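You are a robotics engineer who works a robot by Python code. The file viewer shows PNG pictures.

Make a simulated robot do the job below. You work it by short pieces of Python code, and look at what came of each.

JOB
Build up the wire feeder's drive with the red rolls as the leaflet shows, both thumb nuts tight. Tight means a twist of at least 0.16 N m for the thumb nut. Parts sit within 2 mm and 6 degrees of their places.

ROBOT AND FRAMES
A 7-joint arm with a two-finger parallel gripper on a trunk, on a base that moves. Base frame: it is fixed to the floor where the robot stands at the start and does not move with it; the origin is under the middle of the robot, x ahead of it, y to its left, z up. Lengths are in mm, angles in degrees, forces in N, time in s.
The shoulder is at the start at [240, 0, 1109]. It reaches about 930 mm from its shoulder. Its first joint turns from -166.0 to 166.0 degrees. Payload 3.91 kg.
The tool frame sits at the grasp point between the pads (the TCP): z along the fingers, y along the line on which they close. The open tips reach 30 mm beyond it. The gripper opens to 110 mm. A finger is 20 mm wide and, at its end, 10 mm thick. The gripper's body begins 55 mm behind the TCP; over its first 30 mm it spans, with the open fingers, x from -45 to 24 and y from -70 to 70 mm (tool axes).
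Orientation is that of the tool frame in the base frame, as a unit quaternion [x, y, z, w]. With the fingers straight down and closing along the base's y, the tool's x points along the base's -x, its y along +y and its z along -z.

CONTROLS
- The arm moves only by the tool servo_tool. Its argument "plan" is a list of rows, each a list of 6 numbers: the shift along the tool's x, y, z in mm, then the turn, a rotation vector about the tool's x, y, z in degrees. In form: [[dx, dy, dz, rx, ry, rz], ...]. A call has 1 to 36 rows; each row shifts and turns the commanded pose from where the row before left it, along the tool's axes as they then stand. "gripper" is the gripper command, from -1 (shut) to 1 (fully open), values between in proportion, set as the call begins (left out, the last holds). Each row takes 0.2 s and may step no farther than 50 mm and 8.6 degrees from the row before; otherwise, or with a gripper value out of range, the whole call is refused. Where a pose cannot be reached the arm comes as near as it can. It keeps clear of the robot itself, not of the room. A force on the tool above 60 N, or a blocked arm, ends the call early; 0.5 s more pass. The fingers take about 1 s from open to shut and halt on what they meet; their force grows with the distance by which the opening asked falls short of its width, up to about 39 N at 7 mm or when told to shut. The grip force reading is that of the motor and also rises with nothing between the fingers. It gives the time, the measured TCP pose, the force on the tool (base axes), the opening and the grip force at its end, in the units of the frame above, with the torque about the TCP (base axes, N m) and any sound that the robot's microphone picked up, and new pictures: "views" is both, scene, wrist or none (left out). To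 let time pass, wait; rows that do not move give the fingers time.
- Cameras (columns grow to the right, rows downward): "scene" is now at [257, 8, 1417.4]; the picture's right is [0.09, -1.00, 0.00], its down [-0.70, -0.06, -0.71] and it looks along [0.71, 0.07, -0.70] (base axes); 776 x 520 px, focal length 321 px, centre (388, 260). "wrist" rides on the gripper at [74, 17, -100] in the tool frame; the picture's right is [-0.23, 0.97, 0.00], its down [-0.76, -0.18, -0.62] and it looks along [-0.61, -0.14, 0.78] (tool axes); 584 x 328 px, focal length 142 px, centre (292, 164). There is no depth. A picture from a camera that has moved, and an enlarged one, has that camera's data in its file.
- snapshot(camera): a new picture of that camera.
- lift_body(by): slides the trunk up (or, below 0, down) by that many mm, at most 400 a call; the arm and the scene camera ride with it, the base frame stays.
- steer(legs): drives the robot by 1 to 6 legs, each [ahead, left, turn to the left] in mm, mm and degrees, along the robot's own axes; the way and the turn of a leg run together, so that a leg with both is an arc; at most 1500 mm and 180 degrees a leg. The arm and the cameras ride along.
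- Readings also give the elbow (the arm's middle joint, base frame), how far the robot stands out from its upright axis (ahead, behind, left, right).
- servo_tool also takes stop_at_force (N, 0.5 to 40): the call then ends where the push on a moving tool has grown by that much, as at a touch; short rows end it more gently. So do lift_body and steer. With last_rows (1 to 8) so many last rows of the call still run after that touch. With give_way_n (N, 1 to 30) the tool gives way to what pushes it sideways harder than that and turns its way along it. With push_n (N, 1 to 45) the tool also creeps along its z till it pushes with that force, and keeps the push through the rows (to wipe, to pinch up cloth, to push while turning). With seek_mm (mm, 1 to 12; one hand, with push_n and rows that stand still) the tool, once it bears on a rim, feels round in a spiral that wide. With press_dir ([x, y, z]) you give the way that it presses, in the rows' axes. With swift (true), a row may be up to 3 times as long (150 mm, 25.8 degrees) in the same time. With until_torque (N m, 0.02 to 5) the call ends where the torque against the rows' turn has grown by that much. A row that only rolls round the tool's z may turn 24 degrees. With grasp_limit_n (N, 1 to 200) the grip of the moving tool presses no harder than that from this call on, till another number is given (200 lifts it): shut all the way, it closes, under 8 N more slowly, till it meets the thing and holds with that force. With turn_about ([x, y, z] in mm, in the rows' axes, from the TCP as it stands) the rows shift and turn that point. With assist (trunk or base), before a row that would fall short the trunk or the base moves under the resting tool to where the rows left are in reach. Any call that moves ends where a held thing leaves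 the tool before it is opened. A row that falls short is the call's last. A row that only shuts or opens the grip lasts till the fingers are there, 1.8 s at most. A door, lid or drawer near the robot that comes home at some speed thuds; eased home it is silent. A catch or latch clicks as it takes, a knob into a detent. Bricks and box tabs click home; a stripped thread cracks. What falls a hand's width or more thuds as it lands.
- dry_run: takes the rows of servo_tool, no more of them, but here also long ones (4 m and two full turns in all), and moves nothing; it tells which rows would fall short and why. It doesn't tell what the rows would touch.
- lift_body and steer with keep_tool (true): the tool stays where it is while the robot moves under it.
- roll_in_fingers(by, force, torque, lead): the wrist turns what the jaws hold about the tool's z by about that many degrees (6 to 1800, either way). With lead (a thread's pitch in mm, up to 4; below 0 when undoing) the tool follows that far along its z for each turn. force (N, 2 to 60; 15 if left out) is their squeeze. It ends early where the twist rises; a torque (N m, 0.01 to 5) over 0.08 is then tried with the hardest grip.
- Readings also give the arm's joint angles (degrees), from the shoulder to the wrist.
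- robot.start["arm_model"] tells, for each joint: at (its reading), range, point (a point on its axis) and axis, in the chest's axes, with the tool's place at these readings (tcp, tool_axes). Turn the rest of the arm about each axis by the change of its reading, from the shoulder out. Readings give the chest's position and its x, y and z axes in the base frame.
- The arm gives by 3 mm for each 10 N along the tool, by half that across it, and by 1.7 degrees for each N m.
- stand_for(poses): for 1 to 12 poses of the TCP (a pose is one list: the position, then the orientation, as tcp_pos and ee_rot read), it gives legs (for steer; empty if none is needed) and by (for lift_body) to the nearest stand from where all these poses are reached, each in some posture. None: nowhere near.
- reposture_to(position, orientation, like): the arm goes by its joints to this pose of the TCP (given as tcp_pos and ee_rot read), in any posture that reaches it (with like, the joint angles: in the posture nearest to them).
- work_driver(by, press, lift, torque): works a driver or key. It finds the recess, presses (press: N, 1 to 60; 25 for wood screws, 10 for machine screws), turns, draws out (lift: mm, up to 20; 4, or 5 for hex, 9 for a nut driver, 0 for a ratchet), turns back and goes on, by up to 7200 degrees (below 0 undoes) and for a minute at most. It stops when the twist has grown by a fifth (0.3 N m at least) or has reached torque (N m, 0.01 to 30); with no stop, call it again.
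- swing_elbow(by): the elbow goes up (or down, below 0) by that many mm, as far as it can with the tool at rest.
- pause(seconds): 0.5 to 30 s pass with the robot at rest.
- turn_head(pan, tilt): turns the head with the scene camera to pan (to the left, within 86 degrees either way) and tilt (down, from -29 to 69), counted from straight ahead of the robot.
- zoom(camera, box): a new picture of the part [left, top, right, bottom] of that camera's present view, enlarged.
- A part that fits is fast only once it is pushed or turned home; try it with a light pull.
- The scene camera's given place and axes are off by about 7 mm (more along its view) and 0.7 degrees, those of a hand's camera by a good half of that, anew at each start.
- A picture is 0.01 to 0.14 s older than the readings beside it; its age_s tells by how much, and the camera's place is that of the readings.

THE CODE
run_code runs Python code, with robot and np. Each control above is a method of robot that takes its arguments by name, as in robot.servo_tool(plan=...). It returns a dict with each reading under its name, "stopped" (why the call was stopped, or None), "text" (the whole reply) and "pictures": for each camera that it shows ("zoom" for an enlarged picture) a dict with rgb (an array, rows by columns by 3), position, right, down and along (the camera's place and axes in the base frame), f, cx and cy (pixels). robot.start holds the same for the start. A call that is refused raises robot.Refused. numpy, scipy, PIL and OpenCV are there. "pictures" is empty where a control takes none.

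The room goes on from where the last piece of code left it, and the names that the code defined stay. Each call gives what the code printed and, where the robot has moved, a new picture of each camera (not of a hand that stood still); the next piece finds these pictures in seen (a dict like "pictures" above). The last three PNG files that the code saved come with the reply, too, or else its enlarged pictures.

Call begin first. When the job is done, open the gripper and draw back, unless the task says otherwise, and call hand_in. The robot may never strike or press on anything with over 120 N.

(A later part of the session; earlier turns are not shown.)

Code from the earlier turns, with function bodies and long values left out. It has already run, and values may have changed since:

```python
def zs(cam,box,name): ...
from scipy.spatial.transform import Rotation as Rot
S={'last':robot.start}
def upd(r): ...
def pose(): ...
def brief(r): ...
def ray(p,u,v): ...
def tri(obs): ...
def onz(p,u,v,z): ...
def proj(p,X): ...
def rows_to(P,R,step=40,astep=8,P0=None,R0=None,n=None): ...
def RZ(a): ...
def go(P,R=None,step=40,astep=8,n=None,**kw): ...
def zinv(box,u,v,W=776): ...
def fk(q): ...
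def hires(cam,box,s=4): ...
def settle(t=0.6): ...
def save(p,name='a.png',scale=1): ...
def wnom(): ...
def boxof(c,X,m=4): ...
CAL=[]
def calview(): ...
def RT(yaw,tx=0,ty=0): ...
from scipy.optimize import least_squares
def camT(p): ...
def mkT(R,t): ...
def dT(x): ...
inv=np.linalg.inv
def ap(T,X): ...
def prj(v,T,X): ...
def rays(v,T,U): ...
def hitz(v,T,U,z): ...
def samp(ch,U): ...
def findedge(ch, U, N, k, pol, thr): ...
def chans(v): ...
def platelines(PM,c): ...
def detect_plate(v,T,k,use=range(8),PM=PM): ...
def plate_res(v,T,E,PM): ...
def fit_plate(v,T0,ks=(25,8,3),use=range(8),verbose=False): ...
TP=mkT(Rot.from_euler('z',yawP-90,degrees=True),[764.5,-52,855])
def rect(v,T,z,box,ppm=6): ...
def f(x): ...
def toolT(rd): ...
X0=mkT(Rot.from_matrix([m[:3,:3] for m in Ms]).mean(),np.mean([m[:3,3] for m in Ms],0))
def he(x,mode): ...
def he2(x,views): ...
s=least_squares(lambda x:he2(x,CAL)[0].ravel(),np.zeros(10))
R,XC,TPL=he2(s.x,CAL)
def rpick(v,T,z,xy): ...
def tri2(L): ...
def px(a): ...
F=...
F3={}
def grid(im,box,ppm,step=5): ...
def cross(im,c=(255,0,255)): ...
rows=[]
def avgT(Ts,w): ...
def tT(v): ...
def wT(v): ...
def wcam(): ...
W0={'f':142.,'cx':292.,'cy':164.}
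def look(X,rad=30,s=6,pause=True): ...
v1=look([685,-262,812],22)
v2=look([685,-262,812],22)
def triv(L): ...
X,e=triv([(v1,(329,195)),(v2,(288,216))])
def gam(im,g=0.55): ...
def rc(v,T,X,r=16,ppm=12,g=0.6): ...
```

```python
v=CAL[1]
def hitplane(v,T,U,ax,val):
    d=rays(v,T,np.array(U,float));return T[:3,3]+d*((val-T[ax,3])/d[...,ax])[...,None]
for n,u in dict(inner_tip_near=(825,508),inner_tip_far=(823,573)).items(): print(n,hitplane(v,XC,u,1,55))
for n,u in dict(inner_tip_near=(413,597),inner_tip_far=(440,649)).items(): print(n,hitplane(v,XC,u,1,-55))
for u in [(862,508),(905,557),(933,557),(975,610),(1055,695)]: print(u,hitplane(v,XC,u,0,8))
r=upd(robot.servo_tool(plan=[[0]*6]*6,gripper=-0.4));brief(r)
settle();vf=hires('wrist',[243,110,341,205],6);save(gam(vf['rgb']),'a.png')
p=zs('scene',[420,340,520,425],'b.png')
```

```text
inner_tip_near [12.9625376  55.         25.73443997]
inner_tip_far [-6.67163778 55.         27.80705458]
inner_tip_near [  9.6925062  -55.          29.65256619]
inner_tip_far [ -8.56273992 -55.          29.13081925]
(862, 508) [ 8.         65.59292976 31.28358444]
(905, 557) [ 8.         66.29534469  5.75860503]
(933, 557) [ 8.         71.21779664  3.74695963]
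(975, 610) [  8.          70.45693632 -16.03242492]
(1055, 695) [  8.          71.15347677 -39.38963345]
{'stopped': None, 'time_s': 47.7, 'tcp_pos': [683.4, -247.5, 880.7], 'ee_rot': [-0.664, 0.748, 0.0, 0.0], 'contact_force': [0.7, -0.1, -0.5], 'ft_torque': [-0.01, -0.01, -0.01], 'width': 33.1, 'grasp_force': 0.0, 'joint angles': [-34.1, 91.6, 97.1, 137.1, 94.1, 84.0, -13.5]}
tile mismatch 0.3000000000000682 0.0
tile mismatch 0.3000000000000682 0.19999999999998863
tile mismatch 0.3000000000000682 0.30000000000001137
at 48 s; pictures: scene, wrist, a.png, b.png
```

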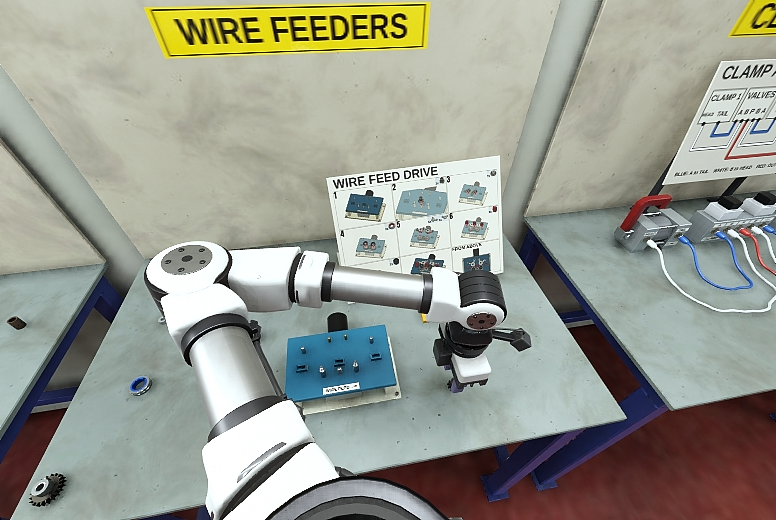

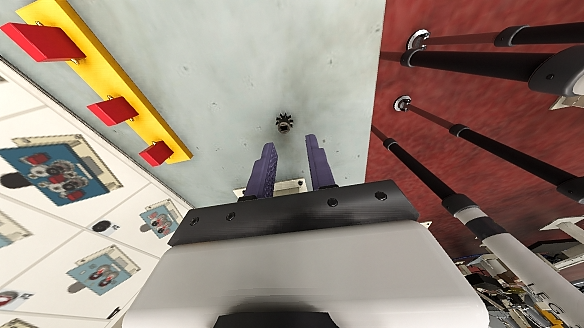

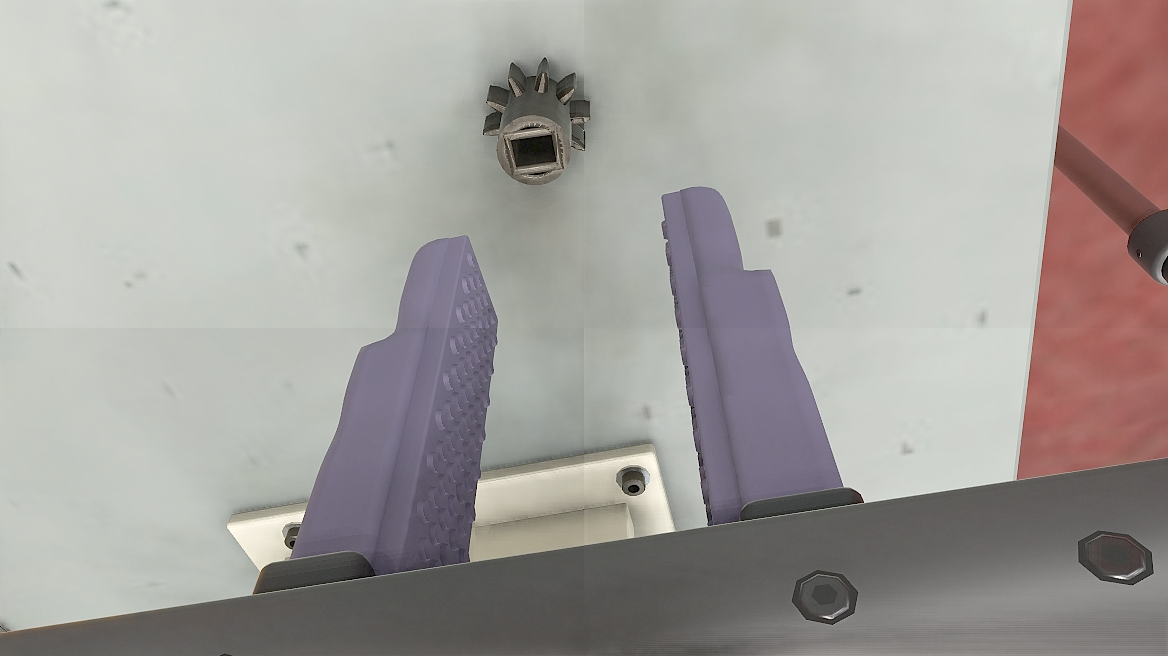

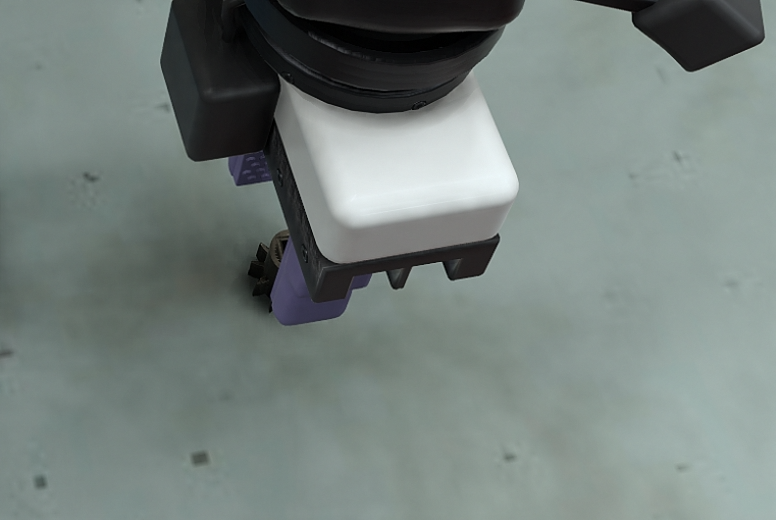

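```python
for n,a,b,sg in (('Lnear',(413,597),(468,237),-1),('Lfar',(440,649),(497,320),-1),('Rnear',(825,508),(662,195),1)):
    o=XC[:3,3]
    print(n,tri2([(o-[0,sg*109.9/2,0],rays(CAL[1],XC,np.array(a,float))),(o-[0,sg*33.1/2,0],rays(vf,XC,np.array(b,float)))]))
for u in [(468,237),(662,195)]: print(hitplane(vf,XC,u,2,30))
print(hitplane(vf,XC,(497,320),2,30))
```

```text
Lnear (array([ 8.65622587, -1.15418999, 31.62741923]), array([0.01, 0.01]))
Lfar (array([-9.77699138, -1.08123626, 30.97314223]), array([0.02, 0.02]))
Rnear (array([10.24771838,  1.3307919 , 30.18909719]), array([0.35, 0.35]))
[  9.52534633 -17.2551417   30.        ]
[ 9.94647869 17.88762335 30.        ]
[ -9.10794137 -17.36020479  30.        ]
at 48 s; pictures: none, as the robot has not moved
```

```python
print('table',triv([(v1,(376,298)),(v2,(137,212))]))
Xp=X.copy()
ims=[]
for z in (799,808):
    ims.append(np.hstack([rc(v,v['W'],[Xp[0],Xp[1],z],16,14) for v in(v1,v2)]))
save(np.vstack(ims),'a.png')
```

```text
table (array([ 725.20287137, -259.7482288 ,  796.64194301]), array([0.07, 0.07]))
at 48 s; pictures: a.png
```

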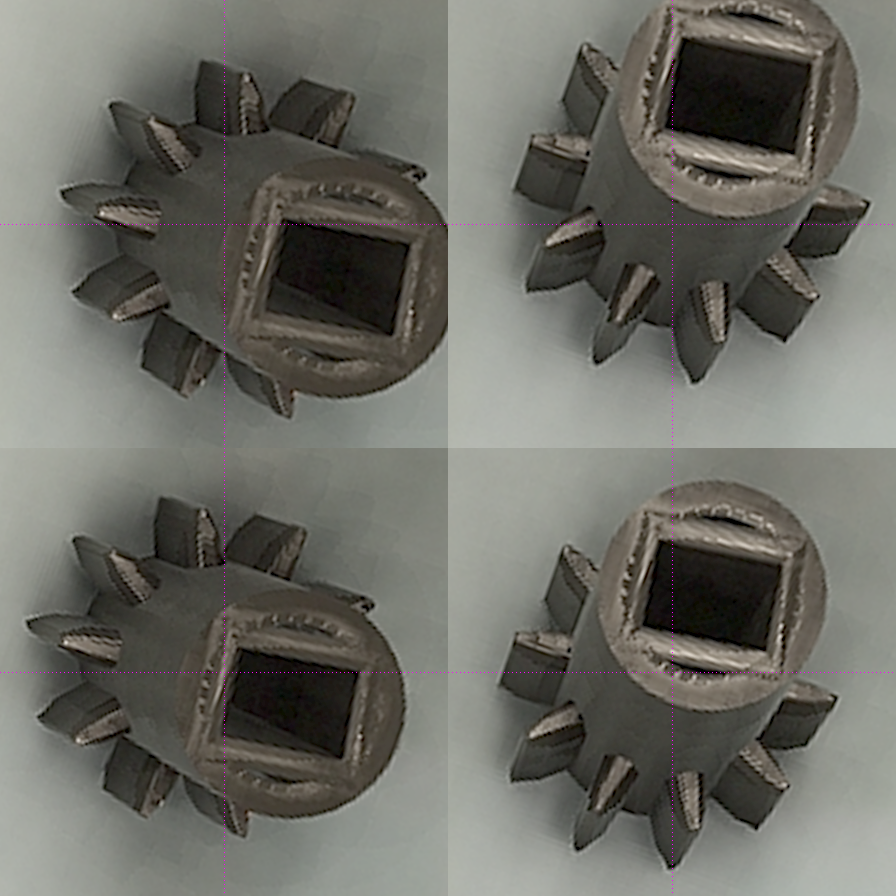

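```python
ZT=799.5
def circ_edges(v,T,C,r,k,pol,ch='Y',thr=4,a0=0,a1=360,n=72,RT_=np.eye(3)):
    a=np.radians(np.linspace(a0,a1,n,endpoint=(a1-a0)<360));d=np.stack([np.cos(a),np.sin(a),0*a],1)@RT_.T;t=np.stack([-np.sin(a),np.cos(a),0*a],1)@RT_.T
    X=np.array(C,float)+r*d;U=prj(v,T,X);D=prj(v,T,X+.05*t)-U;D/=np.linalg.norm(D,axis=1,keepdims=True);N=np.stack([-D[:,1],D[:,0]],1)
    N*=np.sign(((prj(v,T,X+d*.05)-U)*N).sum(1))[:,None]
    Q,ok,g=findedge(chans(v)[ch],U,N,k,pol,thr);return Q[ok]
def fitcirc(v,T,C,r,ks=(8,4,2),pol=0,ch='Y',thr=3,fixr=False,a0=0,a1=360):
    C=np.array(C,float)
    for k in ks:
        Q=circ_edges(v,T,C,r,k,pol,ch,thr,a0,a1);P=hitz(v,T,Q,C[2])[:,:2]
        s=least_squares(lambda x:np.r_[np.linalg.norm(P-x[:2],axis=1)-(r if fixr else x[2]),1e-3*(x[2]-r)],[C[0],C[1],r],loss='cauchy',f_scale=0.12)
        C[:2]=s.x[:2];r=r if fixr else s.x[2]
    return C,r,len(P),float(np.median(np.abs(s.fun)))
def yawof(T): 
    y=T[:3,1];return np.degrees(np.arctan2(-y[0],y[1]))
def tiltof(T): return np.round(np.degrees([T[0,2],T[1,2]]),2)
def goT(Tcur,P,R,step=10,astep=6,n=None,hold=0,**kw):
    rows=rows_to(P,R,step,astep,P0=Tcur[:3,3],R0=Rot.from_matrix(Tcur[:3,:3]),n=n)+[[0]*6]*hold
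    r=upd(robot.servo_tool(plan=rows,**kw))
    if r['stopped'] or 'out of reach' in r['text']: print('!!',r['text'])
    return r
def show(T,n=''): print(n,np.round(T[:3,3],2),'yaw',round(yawof(T),2),'tilt',tiltof(T))
go([687.35,-256.8,860],RZ(80.9),step=10)
v=look(Xp,18);show(tT(v))
print(fitcirc(v,v['W'],Xp,7.6))
save(rc(v,v['W'],Xp,18,14),'a.png')
```

```text
[ 685.81 -256.79  861.27] yaw 80.85 tilt [-0.05  0.13]
(array([ 687.85762013, -256.51618884,  820.64568546]), np.float64(7.661976798771964), 66, 0.020320526357950897)
at 50 s; pictures: scene, wrist, a.png
```

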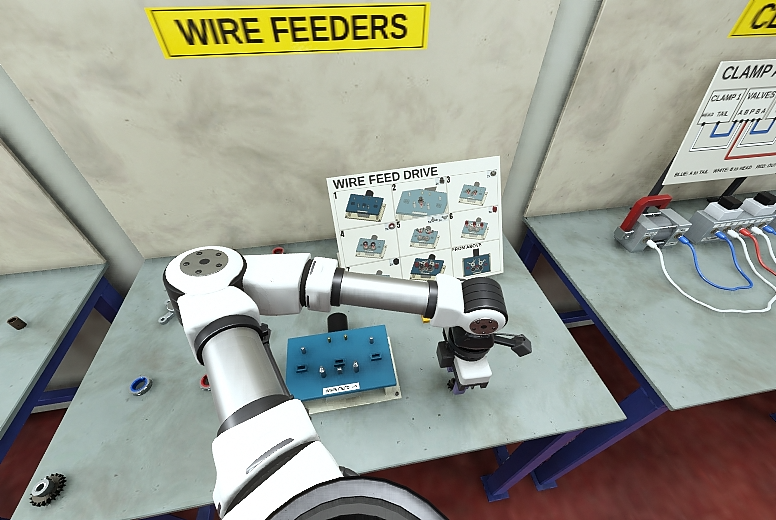

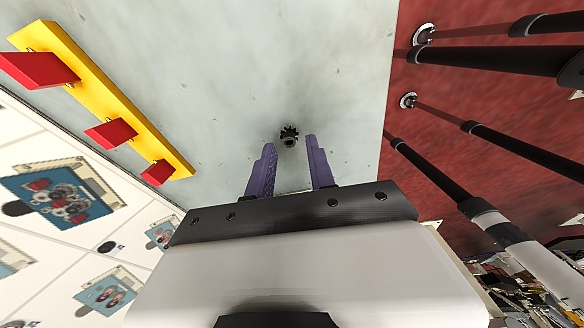

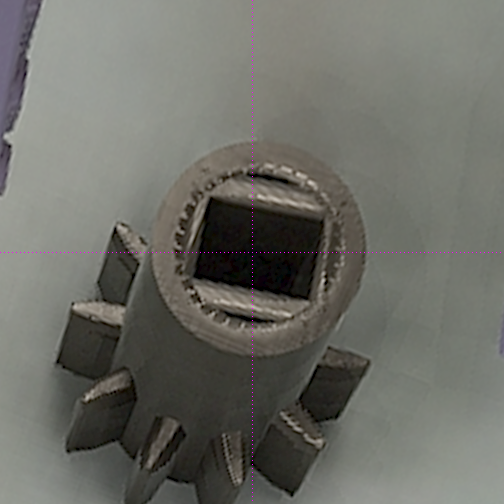

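```python
Xp=np.array([687.7,-256.6,820.6])
r=goT(tT(v),[Xp[0],Xp[1],842.3],RZ(80.9),step=5,stop_at_force=5)
v=look(Xp,18);show(tT(v))
C,rr,n,e=fitcirc(v,v['W'],Xp,7.66);print(C,rr,n,e,'in tool',ap(inv(tT(v)),C))
save(gam(v['rgb']),'a.png');vg0=v
```

```text
[ 688.27 -256.05  841.95] yaw 80.85 tilt [-0.09  0.09]
[ 687.52895592 -256.40016569  820.6       ] 7.642739113498841 56 0.023077587329860094 in tool [ 0.48677292  0.63656268 21.34708461]
at 52 s; pictures: scene, wrist, a.png
```

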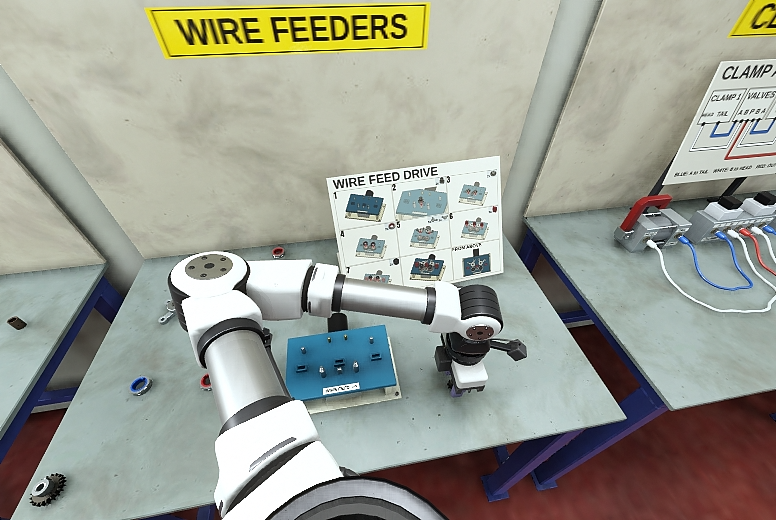

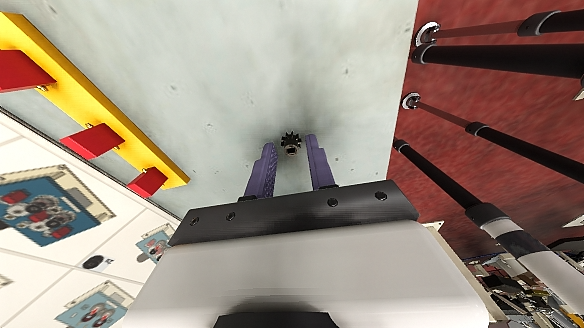

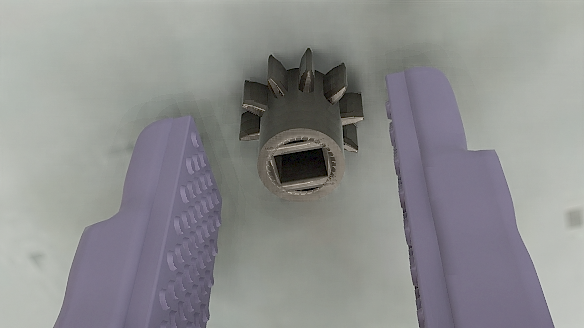

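```python
def grip(w=None,force=None,n=1):
    g=-1 if w is None else w/55-1
    kw={} if force is None else {'grasp_limit_n':force}
    r=upd(robot.servo_tool(plan=[[0]*6]*n,gripper=float(g),**kw));return r
def mv(d,n=1,hold=0,**kw):
    d=list(d)+[0]*(6-len(d))
    r=upd(robot.servo_tool(plan=[[float(x)/n for x in d]]*n+[[0]*6]*hold,**kw))
    if r['stopped'] or 'out of reach' in r['text']: print('!!',r['text'])
    return r
r=grip(None,25);brief(r);r=settle();brief(r)
r=mv([0,0,-25],5);brief(r)
def held(Ct,rad=18,s=6):
    settle()
    U=prj(W0,XC,np.array(Ct)+np.array([[a,b,c] for a in(-rad,rad) for b in(-rad,rad) for c in(0,rad/2)]))
    v=hires('wrist',[*U.min(0),*U.max(0)],s);v['W']=wT(v);return v
v=held([0,0,21.3],15);vh=v
print(fitcirc(v,XC,[0.5,0,21.3],7.65))
save(gam(v['rgb']),'a.png');save(rc(v,XC,[0,0,21.3],18,14),'b.png')
```

```text
{'stopped': None, 'time_s': 53.3, 'tcp_pos': [687.5, -256.8, 841.0], 'ee_rot': [-0.648, 0.762, -0.002, 0.002], 'contact_force': [-0.3, 0.2, 0.5], 'ft_torque': [-0.02, 0.02, 0.02], 'width': 13.7, 'grasp_force': 22.8, 'joint angles': [-32.1, 88.5, 103.0, 134.3, 100.6, 81.9, -11.1]}
{'stopped': None, 'time_s': 53.9, 'tcp_pos': [687.5, -256.8, 841.0], 'ee_rot': [-0.648, 0.762, -0.002, 0.002], 'contact_force': [-0.9, -0.8, 0.4], 'ft_torque': [-0.02, 0.02, -0.03], 'width': 13.7, 'grasp_force': 23.4, 'joint angles': [-32.1, 88.5, 103.0, 134.3, 100.6, 81.9, -11.1]}
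{'stopped': None, 'time_s': 55.3, 'tcp_pos': [686.3, -256.8, 865.3], 'ee_rot': [-0.648, 0.762, -0.002, 0.002], 'contact_force': [-0.1, 0.0, -0.1], 'ft_torque': [-0.01, 0.01, 0.02], 'width': 13.7, 'grasp_force': 22.9, 'joint angles': [-32.3, 90.3, 99.3, 135.2, 96.8, 83.3, -11.2]}
(array([ 0.20021424, -0.0860205 , 21.3       ]), np.float64(7.6647982408935125), 56, 0.0241546503449106)
at 56 s; pictures: scene, wrist, a.png, b.png
```

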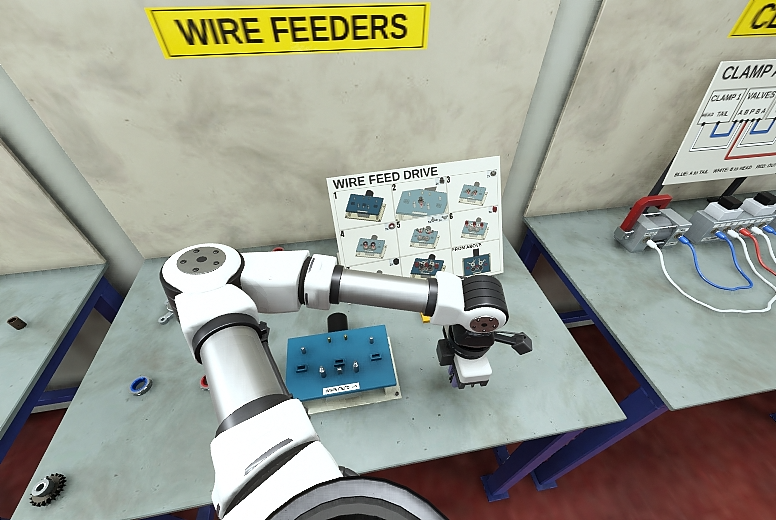

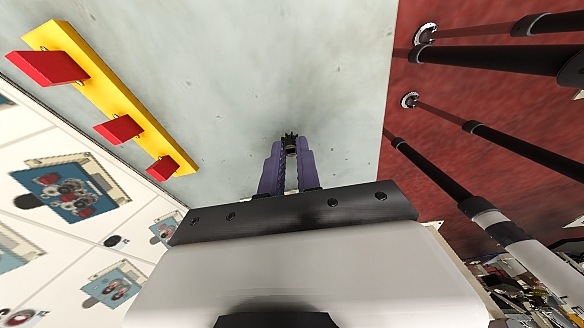

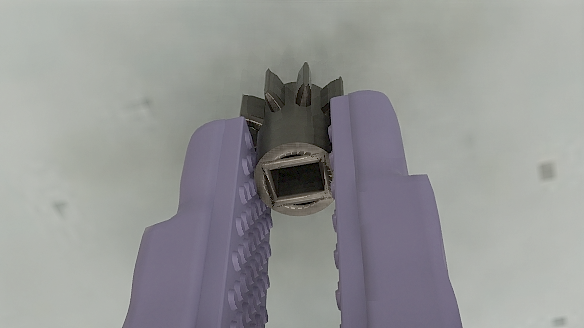

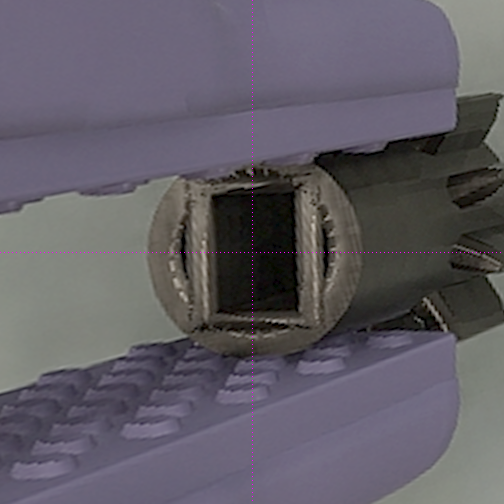

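```python
def fitline(v,T,A,B,k,pol,ch='Y',thr=2,n=20):
    A=np.array(A,float);B=np.array(B,float);X=A+np.linspace(0,1,n)[:,None]*(B-A);U=prj(v,T,X);D=U[-1]-U[0];D/=np.linalg.norm(D)
    t=(B-A)/np.linalg.norm(B-A);nn=np.array([t[1],-t[0],0]);N=np.array([-D[1],D[0]]);N*=np.sign((prj(v,T,X[0]+.1*nn)-U[0])@N)
    Q,ok,g=findedge(chans(v)[ch],U,np.tile(N,(n,1)),k,pol,thr);P=hitz(v,T,Q[ok],A[2])
    M=(A+B)/2;s=least_squares(lambda x:(P-M)@nn-x[0]-x[1]*((P-M)@t),[0,0],loss='cauchy',f_scale=0.08)
    return M+s.x[0]*nn,np.degrees(np.arctan2(t[1],t[0])-np.arctan(s.x[1])),int(ok.sum()),float(np.median(np.abs(s.fun)))
print(fitline(vh,XC,[-2.7,-3.5,21.3],[-2.7,3.5,21.3],3,1),fitline(vh,XC,[3.3,-3.5,21.3],[3.3,3.5,21.3],3,-1))
def RP(a=0): return RZ(90+a)
PCp=np.array([[a,b,0] for a in(-100,100) for b in(-65,65)],float)
def plateview(pause=True,verbose=True,s=4):
    if pause: settle()
    Tc=inv(TPL)@wcam();U=prj(W0,Tc,PCp)
    b=[max(U[:,0].min()-4,0),max(U[:,1].min()-4,0),min(U[:,0].max()+4,584),min(U[:,1].max()+4,195)]
    if b[3]-b[1]>164: b[1]=max(b[1],0);
    v=hires('wrist',b,s);v['W']=wT(v)
    v['T']=fit_plate(v,inv(TPL)@v['W'],ks=(14,6,3),verbose=verbose);v['H']=v['T']@inv(XC)
    if verbose: show(v['H'],'hand in plate');print('  vs readings',np.round(v['H'][:3,3]-(inv(TPL)@tT(v))[:3,3],2))
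    return v
go([700,-230,960],RZ(60))
go(ap(TPL,[0,-27,92]),RZ(-6.26+1.2))
v=plateview();save(v,'a.png')
```

```text
(array([-3.18692427,  0.        , 21.3       ]), np.float64(90.36467275750154), 20, 0.036240726160157055) (array([ 3.27536233,  0.        , 21.3       ]), np.float64(92.81342823684545), 20, 0.19656739107212942)
!! time_s: 57.1
tcp_pos: [695.0, -238.4, 935.4]
ee_rot: [-0.541, 0.841, -0.004, 0.0]
contact_force: [0.0, -0.8, 0.3]
ft_torque: [-0.02, 0.0, -0.02]
width: 0.0
grasp_force: 30.0
joint angles: [-37.0, 94.6, 88.2, 136.7, 85.8, 87.5, 7.6]
elbow: [763.9, 114.6, 1151.4]
joints allow a turn about the tool's z of: [160.0, -180.0]
trunk travel left (down, up): [-635.0, 48.0]
robot x, y, heading: [194.8, -0.8, -7.3]
stands out: [611.0, 340.0, 340.0, 340.0]
chest position: [337.8, -19.2, 1120.9]
chest axes: [[0.9923, -0.124, -0.0001], [0.124, 0.9923, 0.0], [0.0001, 0.0, 1.0]]
head pan, tilt: [-10.1, 45.0]
stopped in row 3: the held thing left the tool; the commanded pose is now the measured one
[35, 35, 31, 51, 6, 6, 18, 18] med res 0.05
hand in plate [ -0.12 -27.04  93.4 ] yaw 91.25 tilt [ 0.06 -0.02]
  vs readings [ 0.11 -0.32  0.27]
at 60 s; pictures: scene, wrist, a.png
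```

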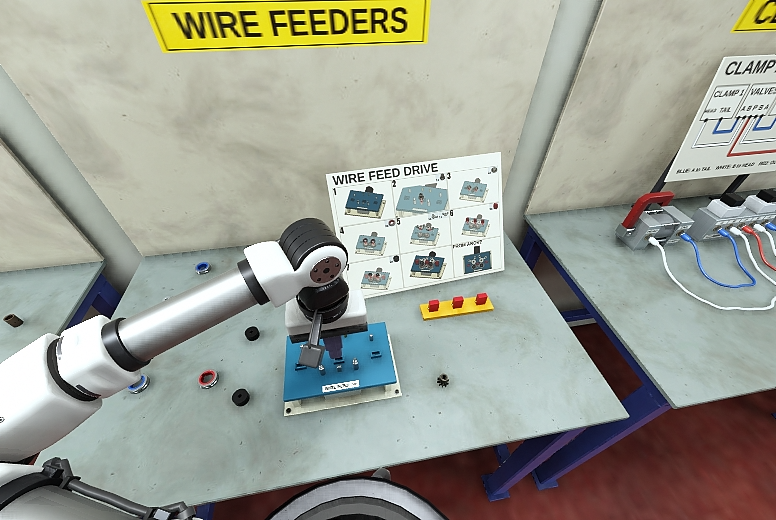

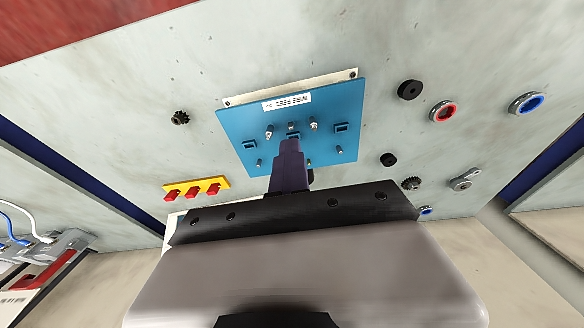

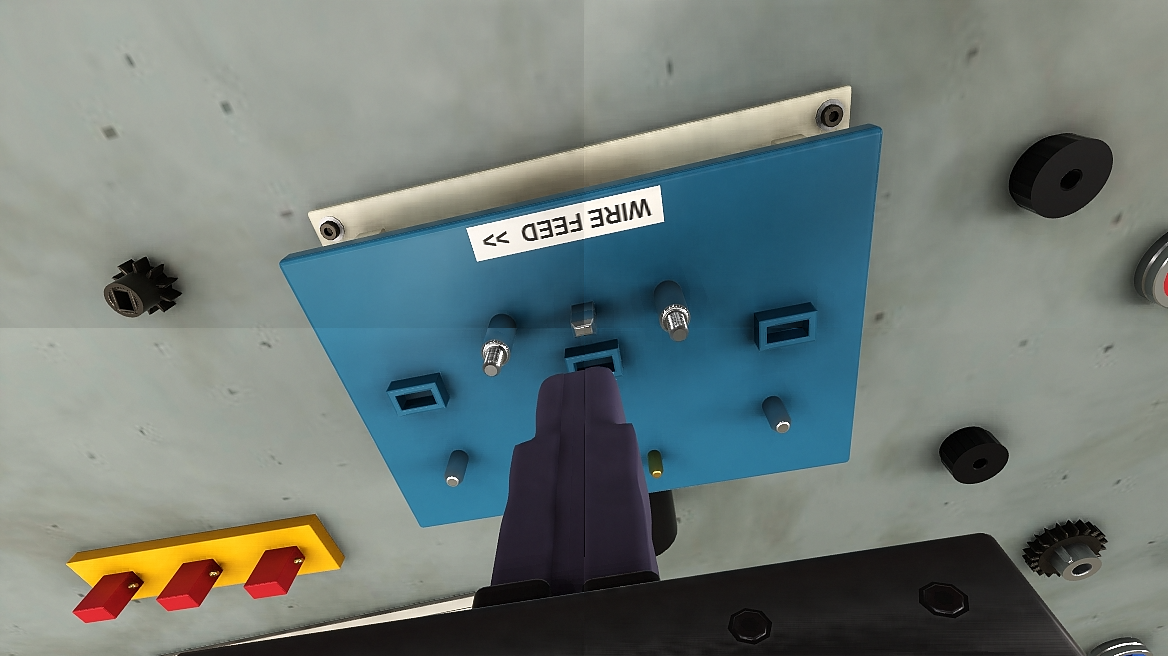

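```python
class Stop(Exception): pass
def chk(r,allow=False):
    if (r['stopped'] and not allow) or 'out of reach' in r['text']:
        print('!!',r['text']);raise Stop(str(r['stopped']))
    if 'sound' in r['text'] or 'heard' in r['text']: print([l for l in r['text'].split('\n') if 'sound' in l or 'heard' in l])
    return r
def go(P,R=None,step=25,astep=6,n=None,**kw):
    rows=rows_to(P,R,step,astep,n=n)
    for i in range(0,len(rows),36): r=chk(upd(robot.servo_tool(plan=rows[i:i+36],**kw)))
    return r
def goT(Tcur,P,R,step=10,astep=6,n=None,hold=0,allow=False,**kw):
    rows=rows_to(P,R,step,astep,P0=Tcur[:3,3],R0=Rot.from_matrix(Tcur[:3,:3]),n=n)+[[0]*6]*hold
    return chk(upd(robot.servo_tool(plan=rows,**kw)),allow)
def mv(d,n=1,hold=0,allow=False,**kw):
    d=list(d)+[0]*(6-len(d))
    return chk(upd(robot.servo_tool(plan=[[float(x)/n for x in d]]*n+[[0]*6]*hold,**kw)),allow)
CAL.append(v)
Xp=hitz(v,TPL@v['T'],[123,299],820.6);print(Xp)
grip(34)
go([Xp[0],Xp[1],960],RZ(40))
go([Xp[0],Xp[1],875],RZ(80))
v=look(Xp,18);show(tT(v))
print(fitcirc(v,v['W'],Xp,7.65,ks=(12,5,2)))
save(rc(v,v['W'],Xp,18,14),'a.png')
```

```text
[ 696.52945856 -239.00082458  820.6       ]
 [ 694.69 -239.44  872.86] yaw 79.6 tilt [-0.04 -0.25]
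(array([ 697.83690574, -239.40637304,  820.6       ]), np.float64(6.405118629076461), 48, 0.17138049538041145)
at 65 s; pictures: scene, wrist, a.png
```

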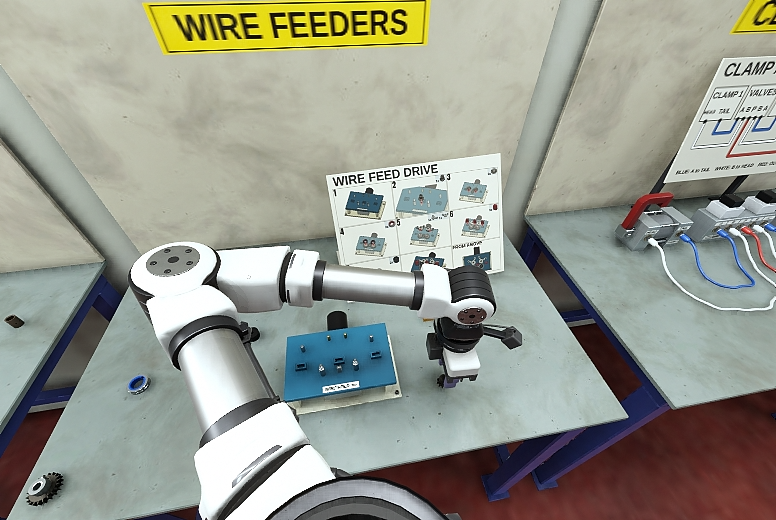

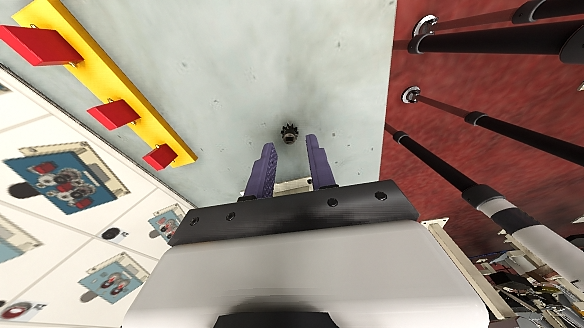

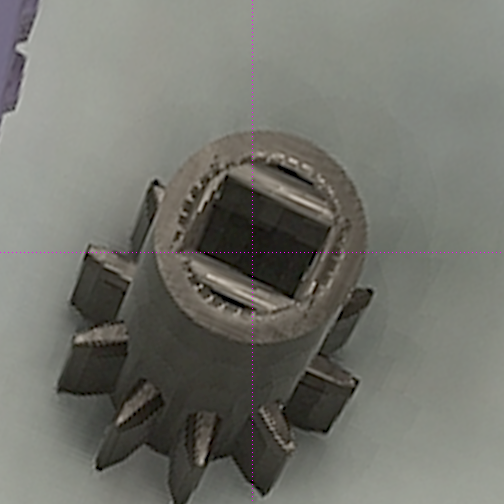

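```python
C,rr,n,e=fitcirc(v,v['W'],Xp+[.64,1.2,0],7.65,ks=(4,2));print(C,rr,n,e);Xp=C
goT(tT(v),[Xp[0],Xp[1],856],RZ(65.5),step=8)
grip(20)
v=look(Xp,16);show(tT(v))
C,rr,n,e=fitcirc(v,v['W'],Xp,7.65,ks=(6,3,2),fixr=True);print(C,rr,n,e,ap(inv(tT(v)),C))
r=goT(tT(v),[C[0],C[1],846],RZ(65.5),step=5,stop_at_force=4)
v=look(Xp,16);show(tT(v))
C,rr,n,e=fitcirc(v,v['W'],Xp,7.65,ks=(6,3,2),fixr=True);print(C,rr,n,e,ap(inv(tT(v)),C))
r=mv([0,0,9],9,allow=True,stop_at_force=3);print(r['text'])
v=look(Xp,16);show(tT(v));brief(S['last'])
C,rr,n,e=fitcirc(v,v['W'],Xp,7.65,ks=(6,3,2));print(C,rr,n,e,ap(inv(tT(v)),C))
save(gam(v['rgb']),'a.png')
```

```text
[ 697.15752447 -237.90746611  820.6       ] 7.6085698065738105 69 0.016613564692350202
 [ 697.91 -238.51  855.03] yaw 65.45 tilt [ 0.05 -0.31]
[ 696.79150939 -237.46450629  820.6       ] 7.65 51 0.03469693424871911 [-0.6478724   1.563969   34.42530706]
 [ 696.79 -236.83  847.77] yaw 65.44 tilt [0.21 0.19]
[ 696.84266806 -237.4850771   820.6       ] 7.65 48 0.01765951226227802 [ 0.69807353 -0.27219296 27.165374  ]
time_s: 71.5
tcp_pos: [697.2, -237.6, 839.7]
ee_rot: [-0.54, 0.841, 0.001, 0.002]
contact_force: [0.4, -0.1, 2.3]
ft_torque: [0.03, 0.01, 0.0]
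width: 19.7
grasp_force: 0.0
joint angles: [-35.4, 91.4, 103.4, 135.1, 98.8, 79.8, 7.1]
elbow: [771.6, 108.1, 1113.7]
joints allow a turn about the tool's z of: [160.0, -190.0]
trunk travel left (down, up): [-628.0, 55.0]
robot x, y, heading: [194.8, -0.7, -7.3]
stands out: [617.0, 340.0, 340.0, 340.0]
chest position: [336.8, -20.4, 1114.6]
chest axes: [[0.9923, -0.1239, 0.0001], [0.1239, 0.9923, -0.0001], [-0.0001, 0.0001, 1.0]]
head pan, tilt: [-10.1, 45.0]
 [ 697.99 -236.83  839.08] yaw 65.45 tilt [0.15 0.19]
{'stopped': None, 'time_s': 72.1, 'tcp_pos': [697.3, -237.5, 839.7], 'ee_rot': [-0.54, 0.841, 0.001, 0.002], 'contact_force': [-0.2, -0.5, 1.8], 'ft_torque': [-0.02, 0.0, 0.0], 'width': 19.7, 'grasp_force': 0.0, 'joint angles': [-35.5, 91.3, 103.4, 135.1, 98.8, 79.8, 7.2]}
[ 697.04762622 -237.51533656  820.6       ] 7.585423243215608 56 0.014709096239656105 [ 1.09594841  0.58774807 18.47191506]
at 72 s; pictures: scene, wrist, a.png
```

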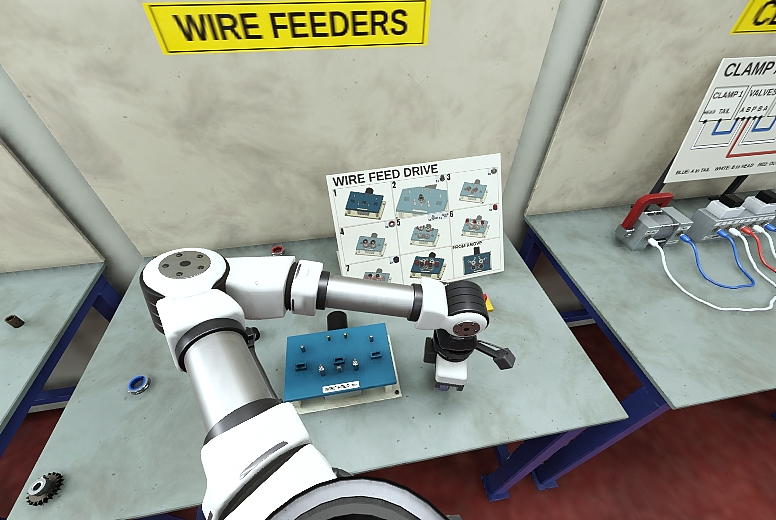

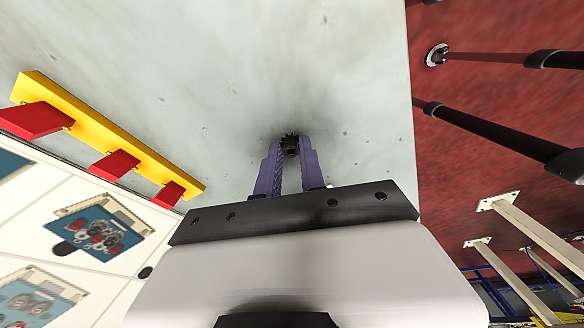

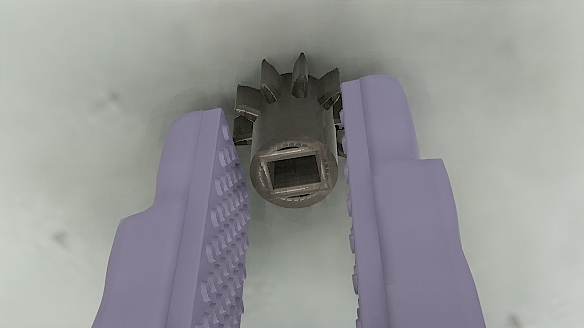

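```python
mv([0.4,0.4,-1.0],1,hold=1)
r=grip(None,200);brief(r)
def fit_held_circle(v,C0,r,**kw):
    C=np.array(C0,float)
    for i in range(2):
        C,rr,n,e=fitcirc(v,XC,C,r,**kw);o=XC[:3,3];C=o+(C-o)*r/rr
    return np.round(C,2),n,round(e,3)
v=held([0,0,20],15);print(fit_held_circle(v,[0.7,0,19.8],7.64,ks=(4,2)))
r=mv([0,0,-4],2);brief(r)
v=held([0,0,20],15);print(fit_held_circle(v,[0.7,0,19.8],7.64,ks=(4,2)))
r=settle(8);brief(r)
v=held([0,0,20],15);print(fit_held_circle(v,[0.7,0,19.8],7.64,ks=(4,2)))
r=mv([0,0,0,0,0,14],2);r=mv([0,0,0,0,0,-14],2);brief(r)
v=held([0,0,20],15);print(fit_held_circle(v,[0.7,0,19.8],7.64,ks=(4,2)))
save(gam(v['rgb']),'a.png');save(rc(v,XC,[0,0,20],18,14),'b.png')
```

```text
{'stopped': None, 'time_s': 73.4, 'tcp_pos': [697.4, -237.5, 840.2], 'ee_rot': [-0.541, 0.841, 0.001, 0.002], 'contact_force': [-0.3, 0.2, 0.6], 'ft_torque': [0.01, 0.02, 0.02], 'width': 13.6, 'grasp_force': 38.7, 'joint angles': [-35.5, 91.4, 103.4, 135.3, 98.8, 79.8, 6.9]}
(array([-3.77, -0.94, 25.31]), 35, 0.039)
{'stopped': None, 'time_s': 74.7, 'tcp_pos': [696.5, -237.8, 843.4], 'ee_rot': [-0.541, 0.841, 0.0, 0.003], 'contact_force': [-0.8, -0.7, 0.1], 'ft_torque': [-0.03, -0.01, 0.02], 'width': 13.6, 'grasp_force': 39.6, 'joint angles': [-35.5, 91.7, 102.9, 135.5, 98.3, 80.0, 6.9]}
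(array([ 0.45,  0.1 , 19.44]), 40, 0.021)
{'stopped': None, 'time_s': 83.3, 'tcp_pos': [696.4, -237.8, 843.2], 'ee_rot': [-0.541, 0.841, 0.001, 0.002], 'contact_force': [0.2, 0.6, -0.4], 'ft_torque': [0.04, 0.0, 0.0], 'width': 13.6, 'grasp_force': 39.2, 'joint angles': [-35.5, 91.6, 102.9, 135.4, 98.3, 80.0, 7.0]}
(array([ 0.48,  0.11, 19.39]), 39, 0.029)
{'stopped': None, 'time_s': 85.6, 'tcp_pos': [697.7, -238.3, 842.8], 'ee_rot': [-0.54, 0.841, 0.0, 0.002], 'contact_force': [0.8, 0.2, -1.3], 'ft_torque': [-0.02, 0.04, 0.05], 'width': 13.6, 'grasp_force': 39.1, 'joint angles': [-35.6, 91.4, 102.6, 135.3, 98.2, 80.4, 7.1]}
(array([ 0.32,  0.06, 19.62]), 38, 0.029)
at 86 s; pictures: scene, wrist, a.png, b.png
```

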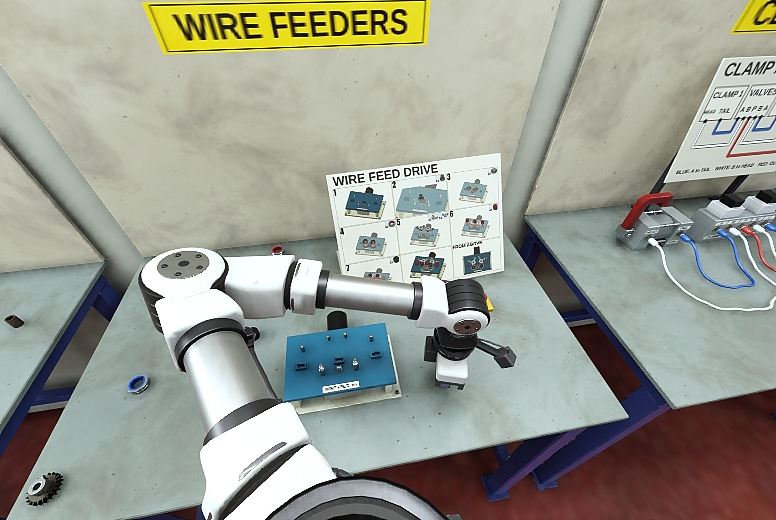

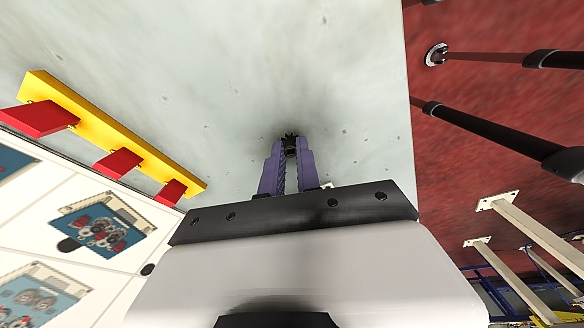

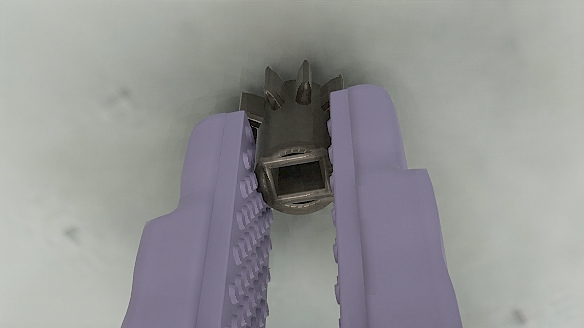

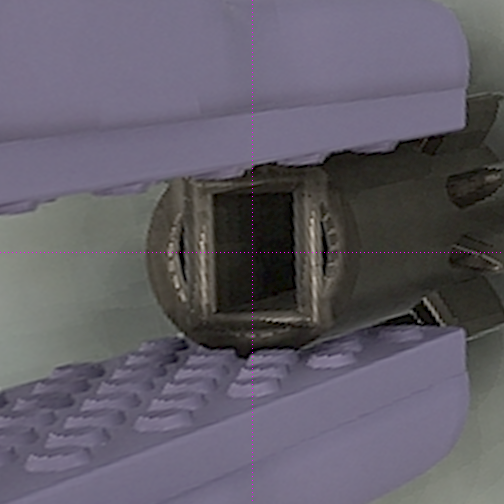

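```python
print(fitline(v,XC,[-2.9,-3.5,20],[-2.9,3.5,20],3,1),fitline(v,XC,[3.1,-3.5,20],[3.1,3.5,20],3,-1))
P,_=pose()
go([P[0],P[1],950],RZ(65.5),step=10)
go(ap(TPL,[0,-27,88]),RZ(-6.26+0.8),step=12,astep=4)
brief(S['last'])
v=plateview();save(v,'a.png');CAL.append(v)
vh=held([0,0,20],15);print(fit_held_circle(vh,[0.3,0,19.7],7.64,ks=(3,2)))
save(rc(vh,XC,[0,0,19.7],18,14),'b.png')
```

```text
(array([-3.05419384,  0.        , 20.        ]), np.float64(85.37185918828723), 20, 0.11847719705202688) (array([ 3.0884117,  0.       , 20.       ]), np.float64(91.97485957277144), 20, 0.013541466763371774)
{'stopped': None, 'time_s': 93.3, 'tcp_pos': [747.4, -45.4, 948.5], 'ee_rot': [0.042, 0.999, -0.002, 0.0], 'contact_force': [-0.5, 1.0, -0.5], 'ft_torque': [0.03, -0.01, -0.01], 'width': 13.6, 'grasp_force': 39.4, 'joint angles': [-74.5, 89.9, 81.0, 139.7, 83.1, 95.5, 112.1]}
[35, 35, 27, 51, 6, 6, 18, 18] med res 0.05
hand in plate [ -1.49 -26.62  86.99] yaw 91.03 tilt [0.26 0.05]
  vs readings [ 0.22 -0.66  0.13]
(array([ 0.38,  0.02, 19.55]), 44, 0.013)
at 95 s; pictures: scene, wrist, a.png, b.png
```

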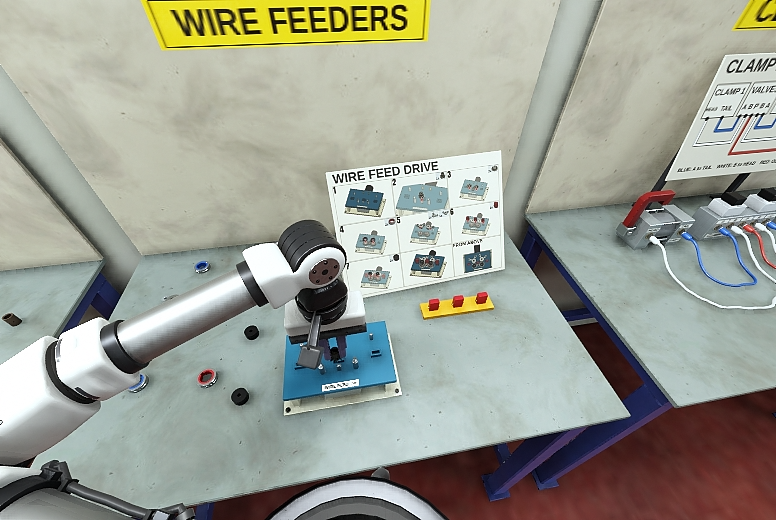

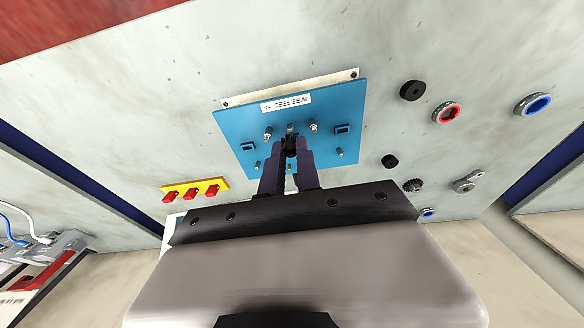

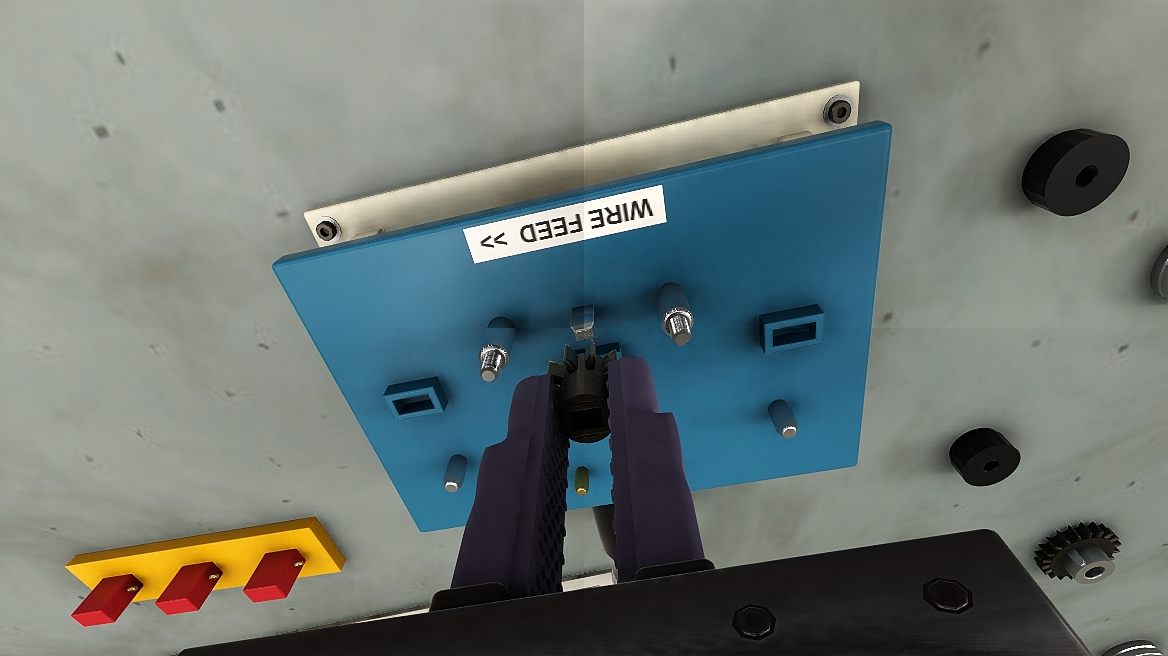

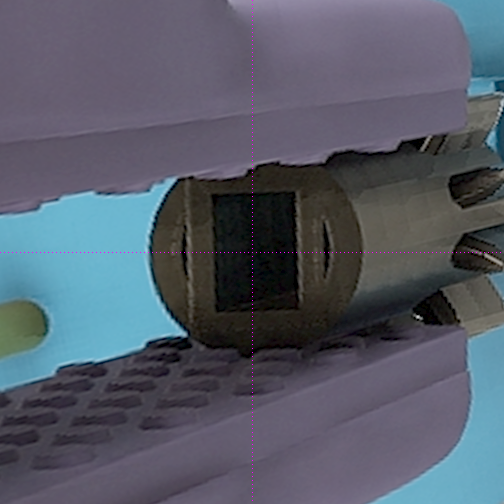

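```python
def servo(Pt,target,a,v=None,iters=4,tol=0.2,Rx=None,step=6,force=6):
    R=RP(a) if Rx is None else Rx
    goal=np.array(target,float)-R.apply(Pt)
    for i in range(iters+1):
        if v is None: v=plateview(verbose=False)
        H=v['H'];err=ap(H,Pt)-target;ang=np.degrees((Rot.from_matrix(H[:3,:3])*R.inv()).as_rotvec())
        print('err',np.round(err,2),'ang',np.round(ang,2),'n',sum(len(e) for e in v['E']))
        if (np.abs(err[:2]).max()<tol and abs(err[2])<0.8 and np.abs(ang).max()<0.35) or i==iters: return v
        goT(H,goal,R,step=step,astep=4,stop_at_force=force);v=None
Pt=np.array([0.35,0.03,40.7])
v=servo(Pt,[0,-27,20.5],1.3,v)
save(v,'a.png');brief(S['last'])
```

```text
err [-1.33  0.06 25.79] ang [ 0.05 -0.26 -0.27] n 196
err [0.07 0.11 2.04] ang [ 0.07 -0.28 -0.07] n 175
err [ 0.03  0.45 -0.18] ang [0.17 0.23 0.44] n 166
err [-0.18 -0.64 -1.26] ang [-0.32  0.31 -0.07] n 169
err [-0.12 -0.44  0.1 ] ang [ 0.07 -0.26 -0.07] n 177
{'stopped': None, 'time_s': 100.1, 'tcp_pos': [746.2, -46.0, 922.3], 'ee_rot': [0.044, 0.999, -0.002, -0.001], 'contact_force': [-0.2, 0.2, -0.7], 'ft_torque': [0.01, 0.0, -0.01], 'width': 13.6, 'grasp_force': 38.7, 'joint angles': [-74.5, 88.3, 84.8, 140.3, 87.0, 94.3, 112.1]}
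at 100 s; pictures: scene, wrist, a.png
```

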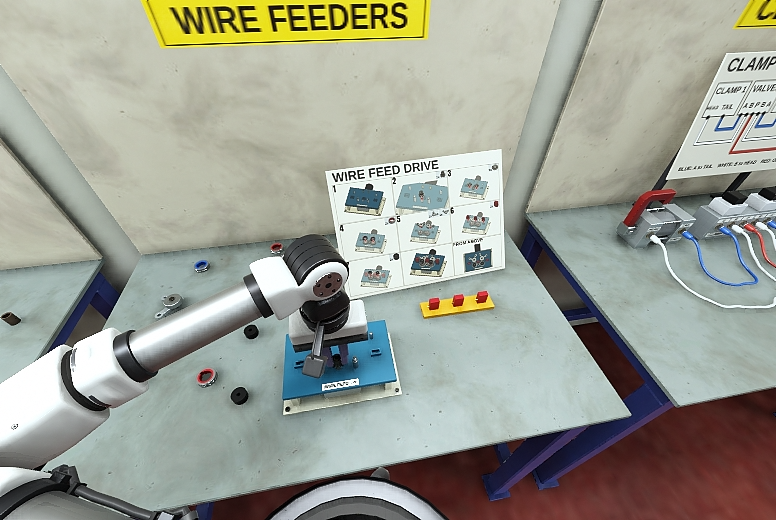

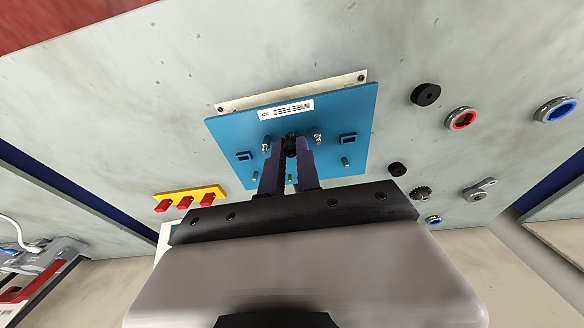

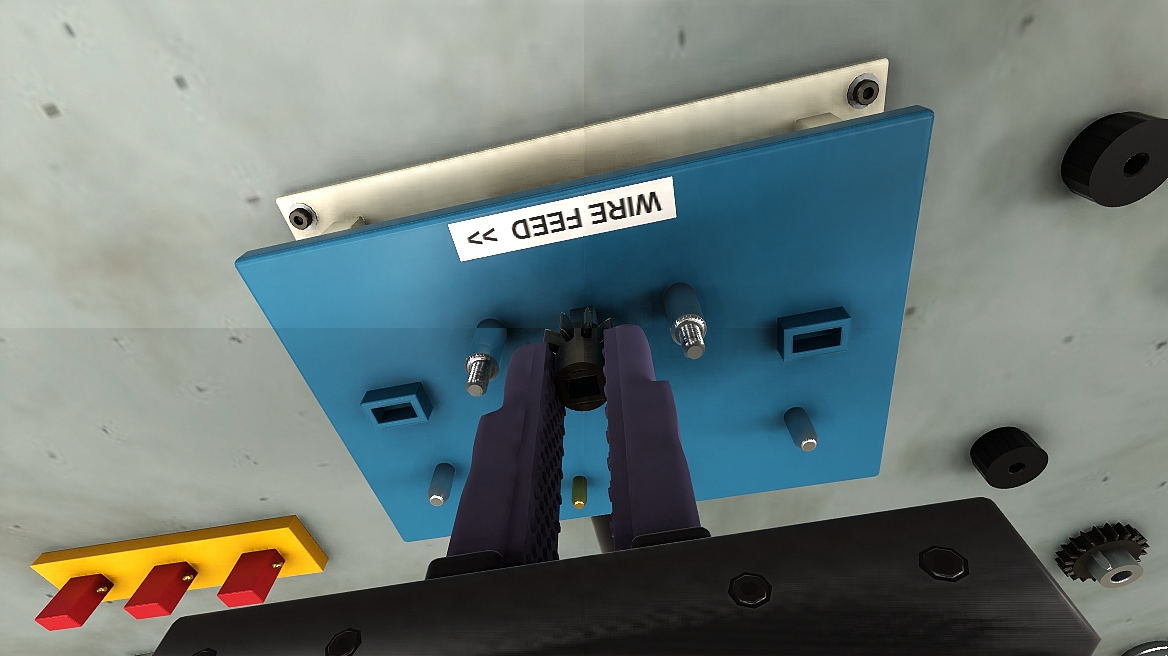

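```python
def state(Pt,target,a=None,verbose=True):
    v=plateview(verbose=False);H=v['H'];L=S['last']
    F=TPL[:3,:3].T@np.array(L.get('mean force',L['contact_force']))
    print('part at',np.round(ap(H,Pt),2),'yaw',round(yawof(H)-90,2),'tilt',tiltof(H),'F(plate)',np.round(F,1),'tq',L['ft_torque'],'w',L['width'])
    return v
r=goT(v['H'],np.array([0,-27,10])-RP(1.3).apply(Pt),RP(1.3),step=1.5,allow=True,stop_at_force=6);print(r['stopped'])
v=state(Pt,None)
```

```text
None
part at [  0.32 -26.64  10.76] yaw 1.29 tilt [0.13 0.31] F(plate) [-1.7  2.1  0.6] tq [0.04, -0.08, 0.0] w 13.6
at 103 s; pictures: scene, wrist, 240_zoom.png, 241_zoom.png, 242_zoom.png
```

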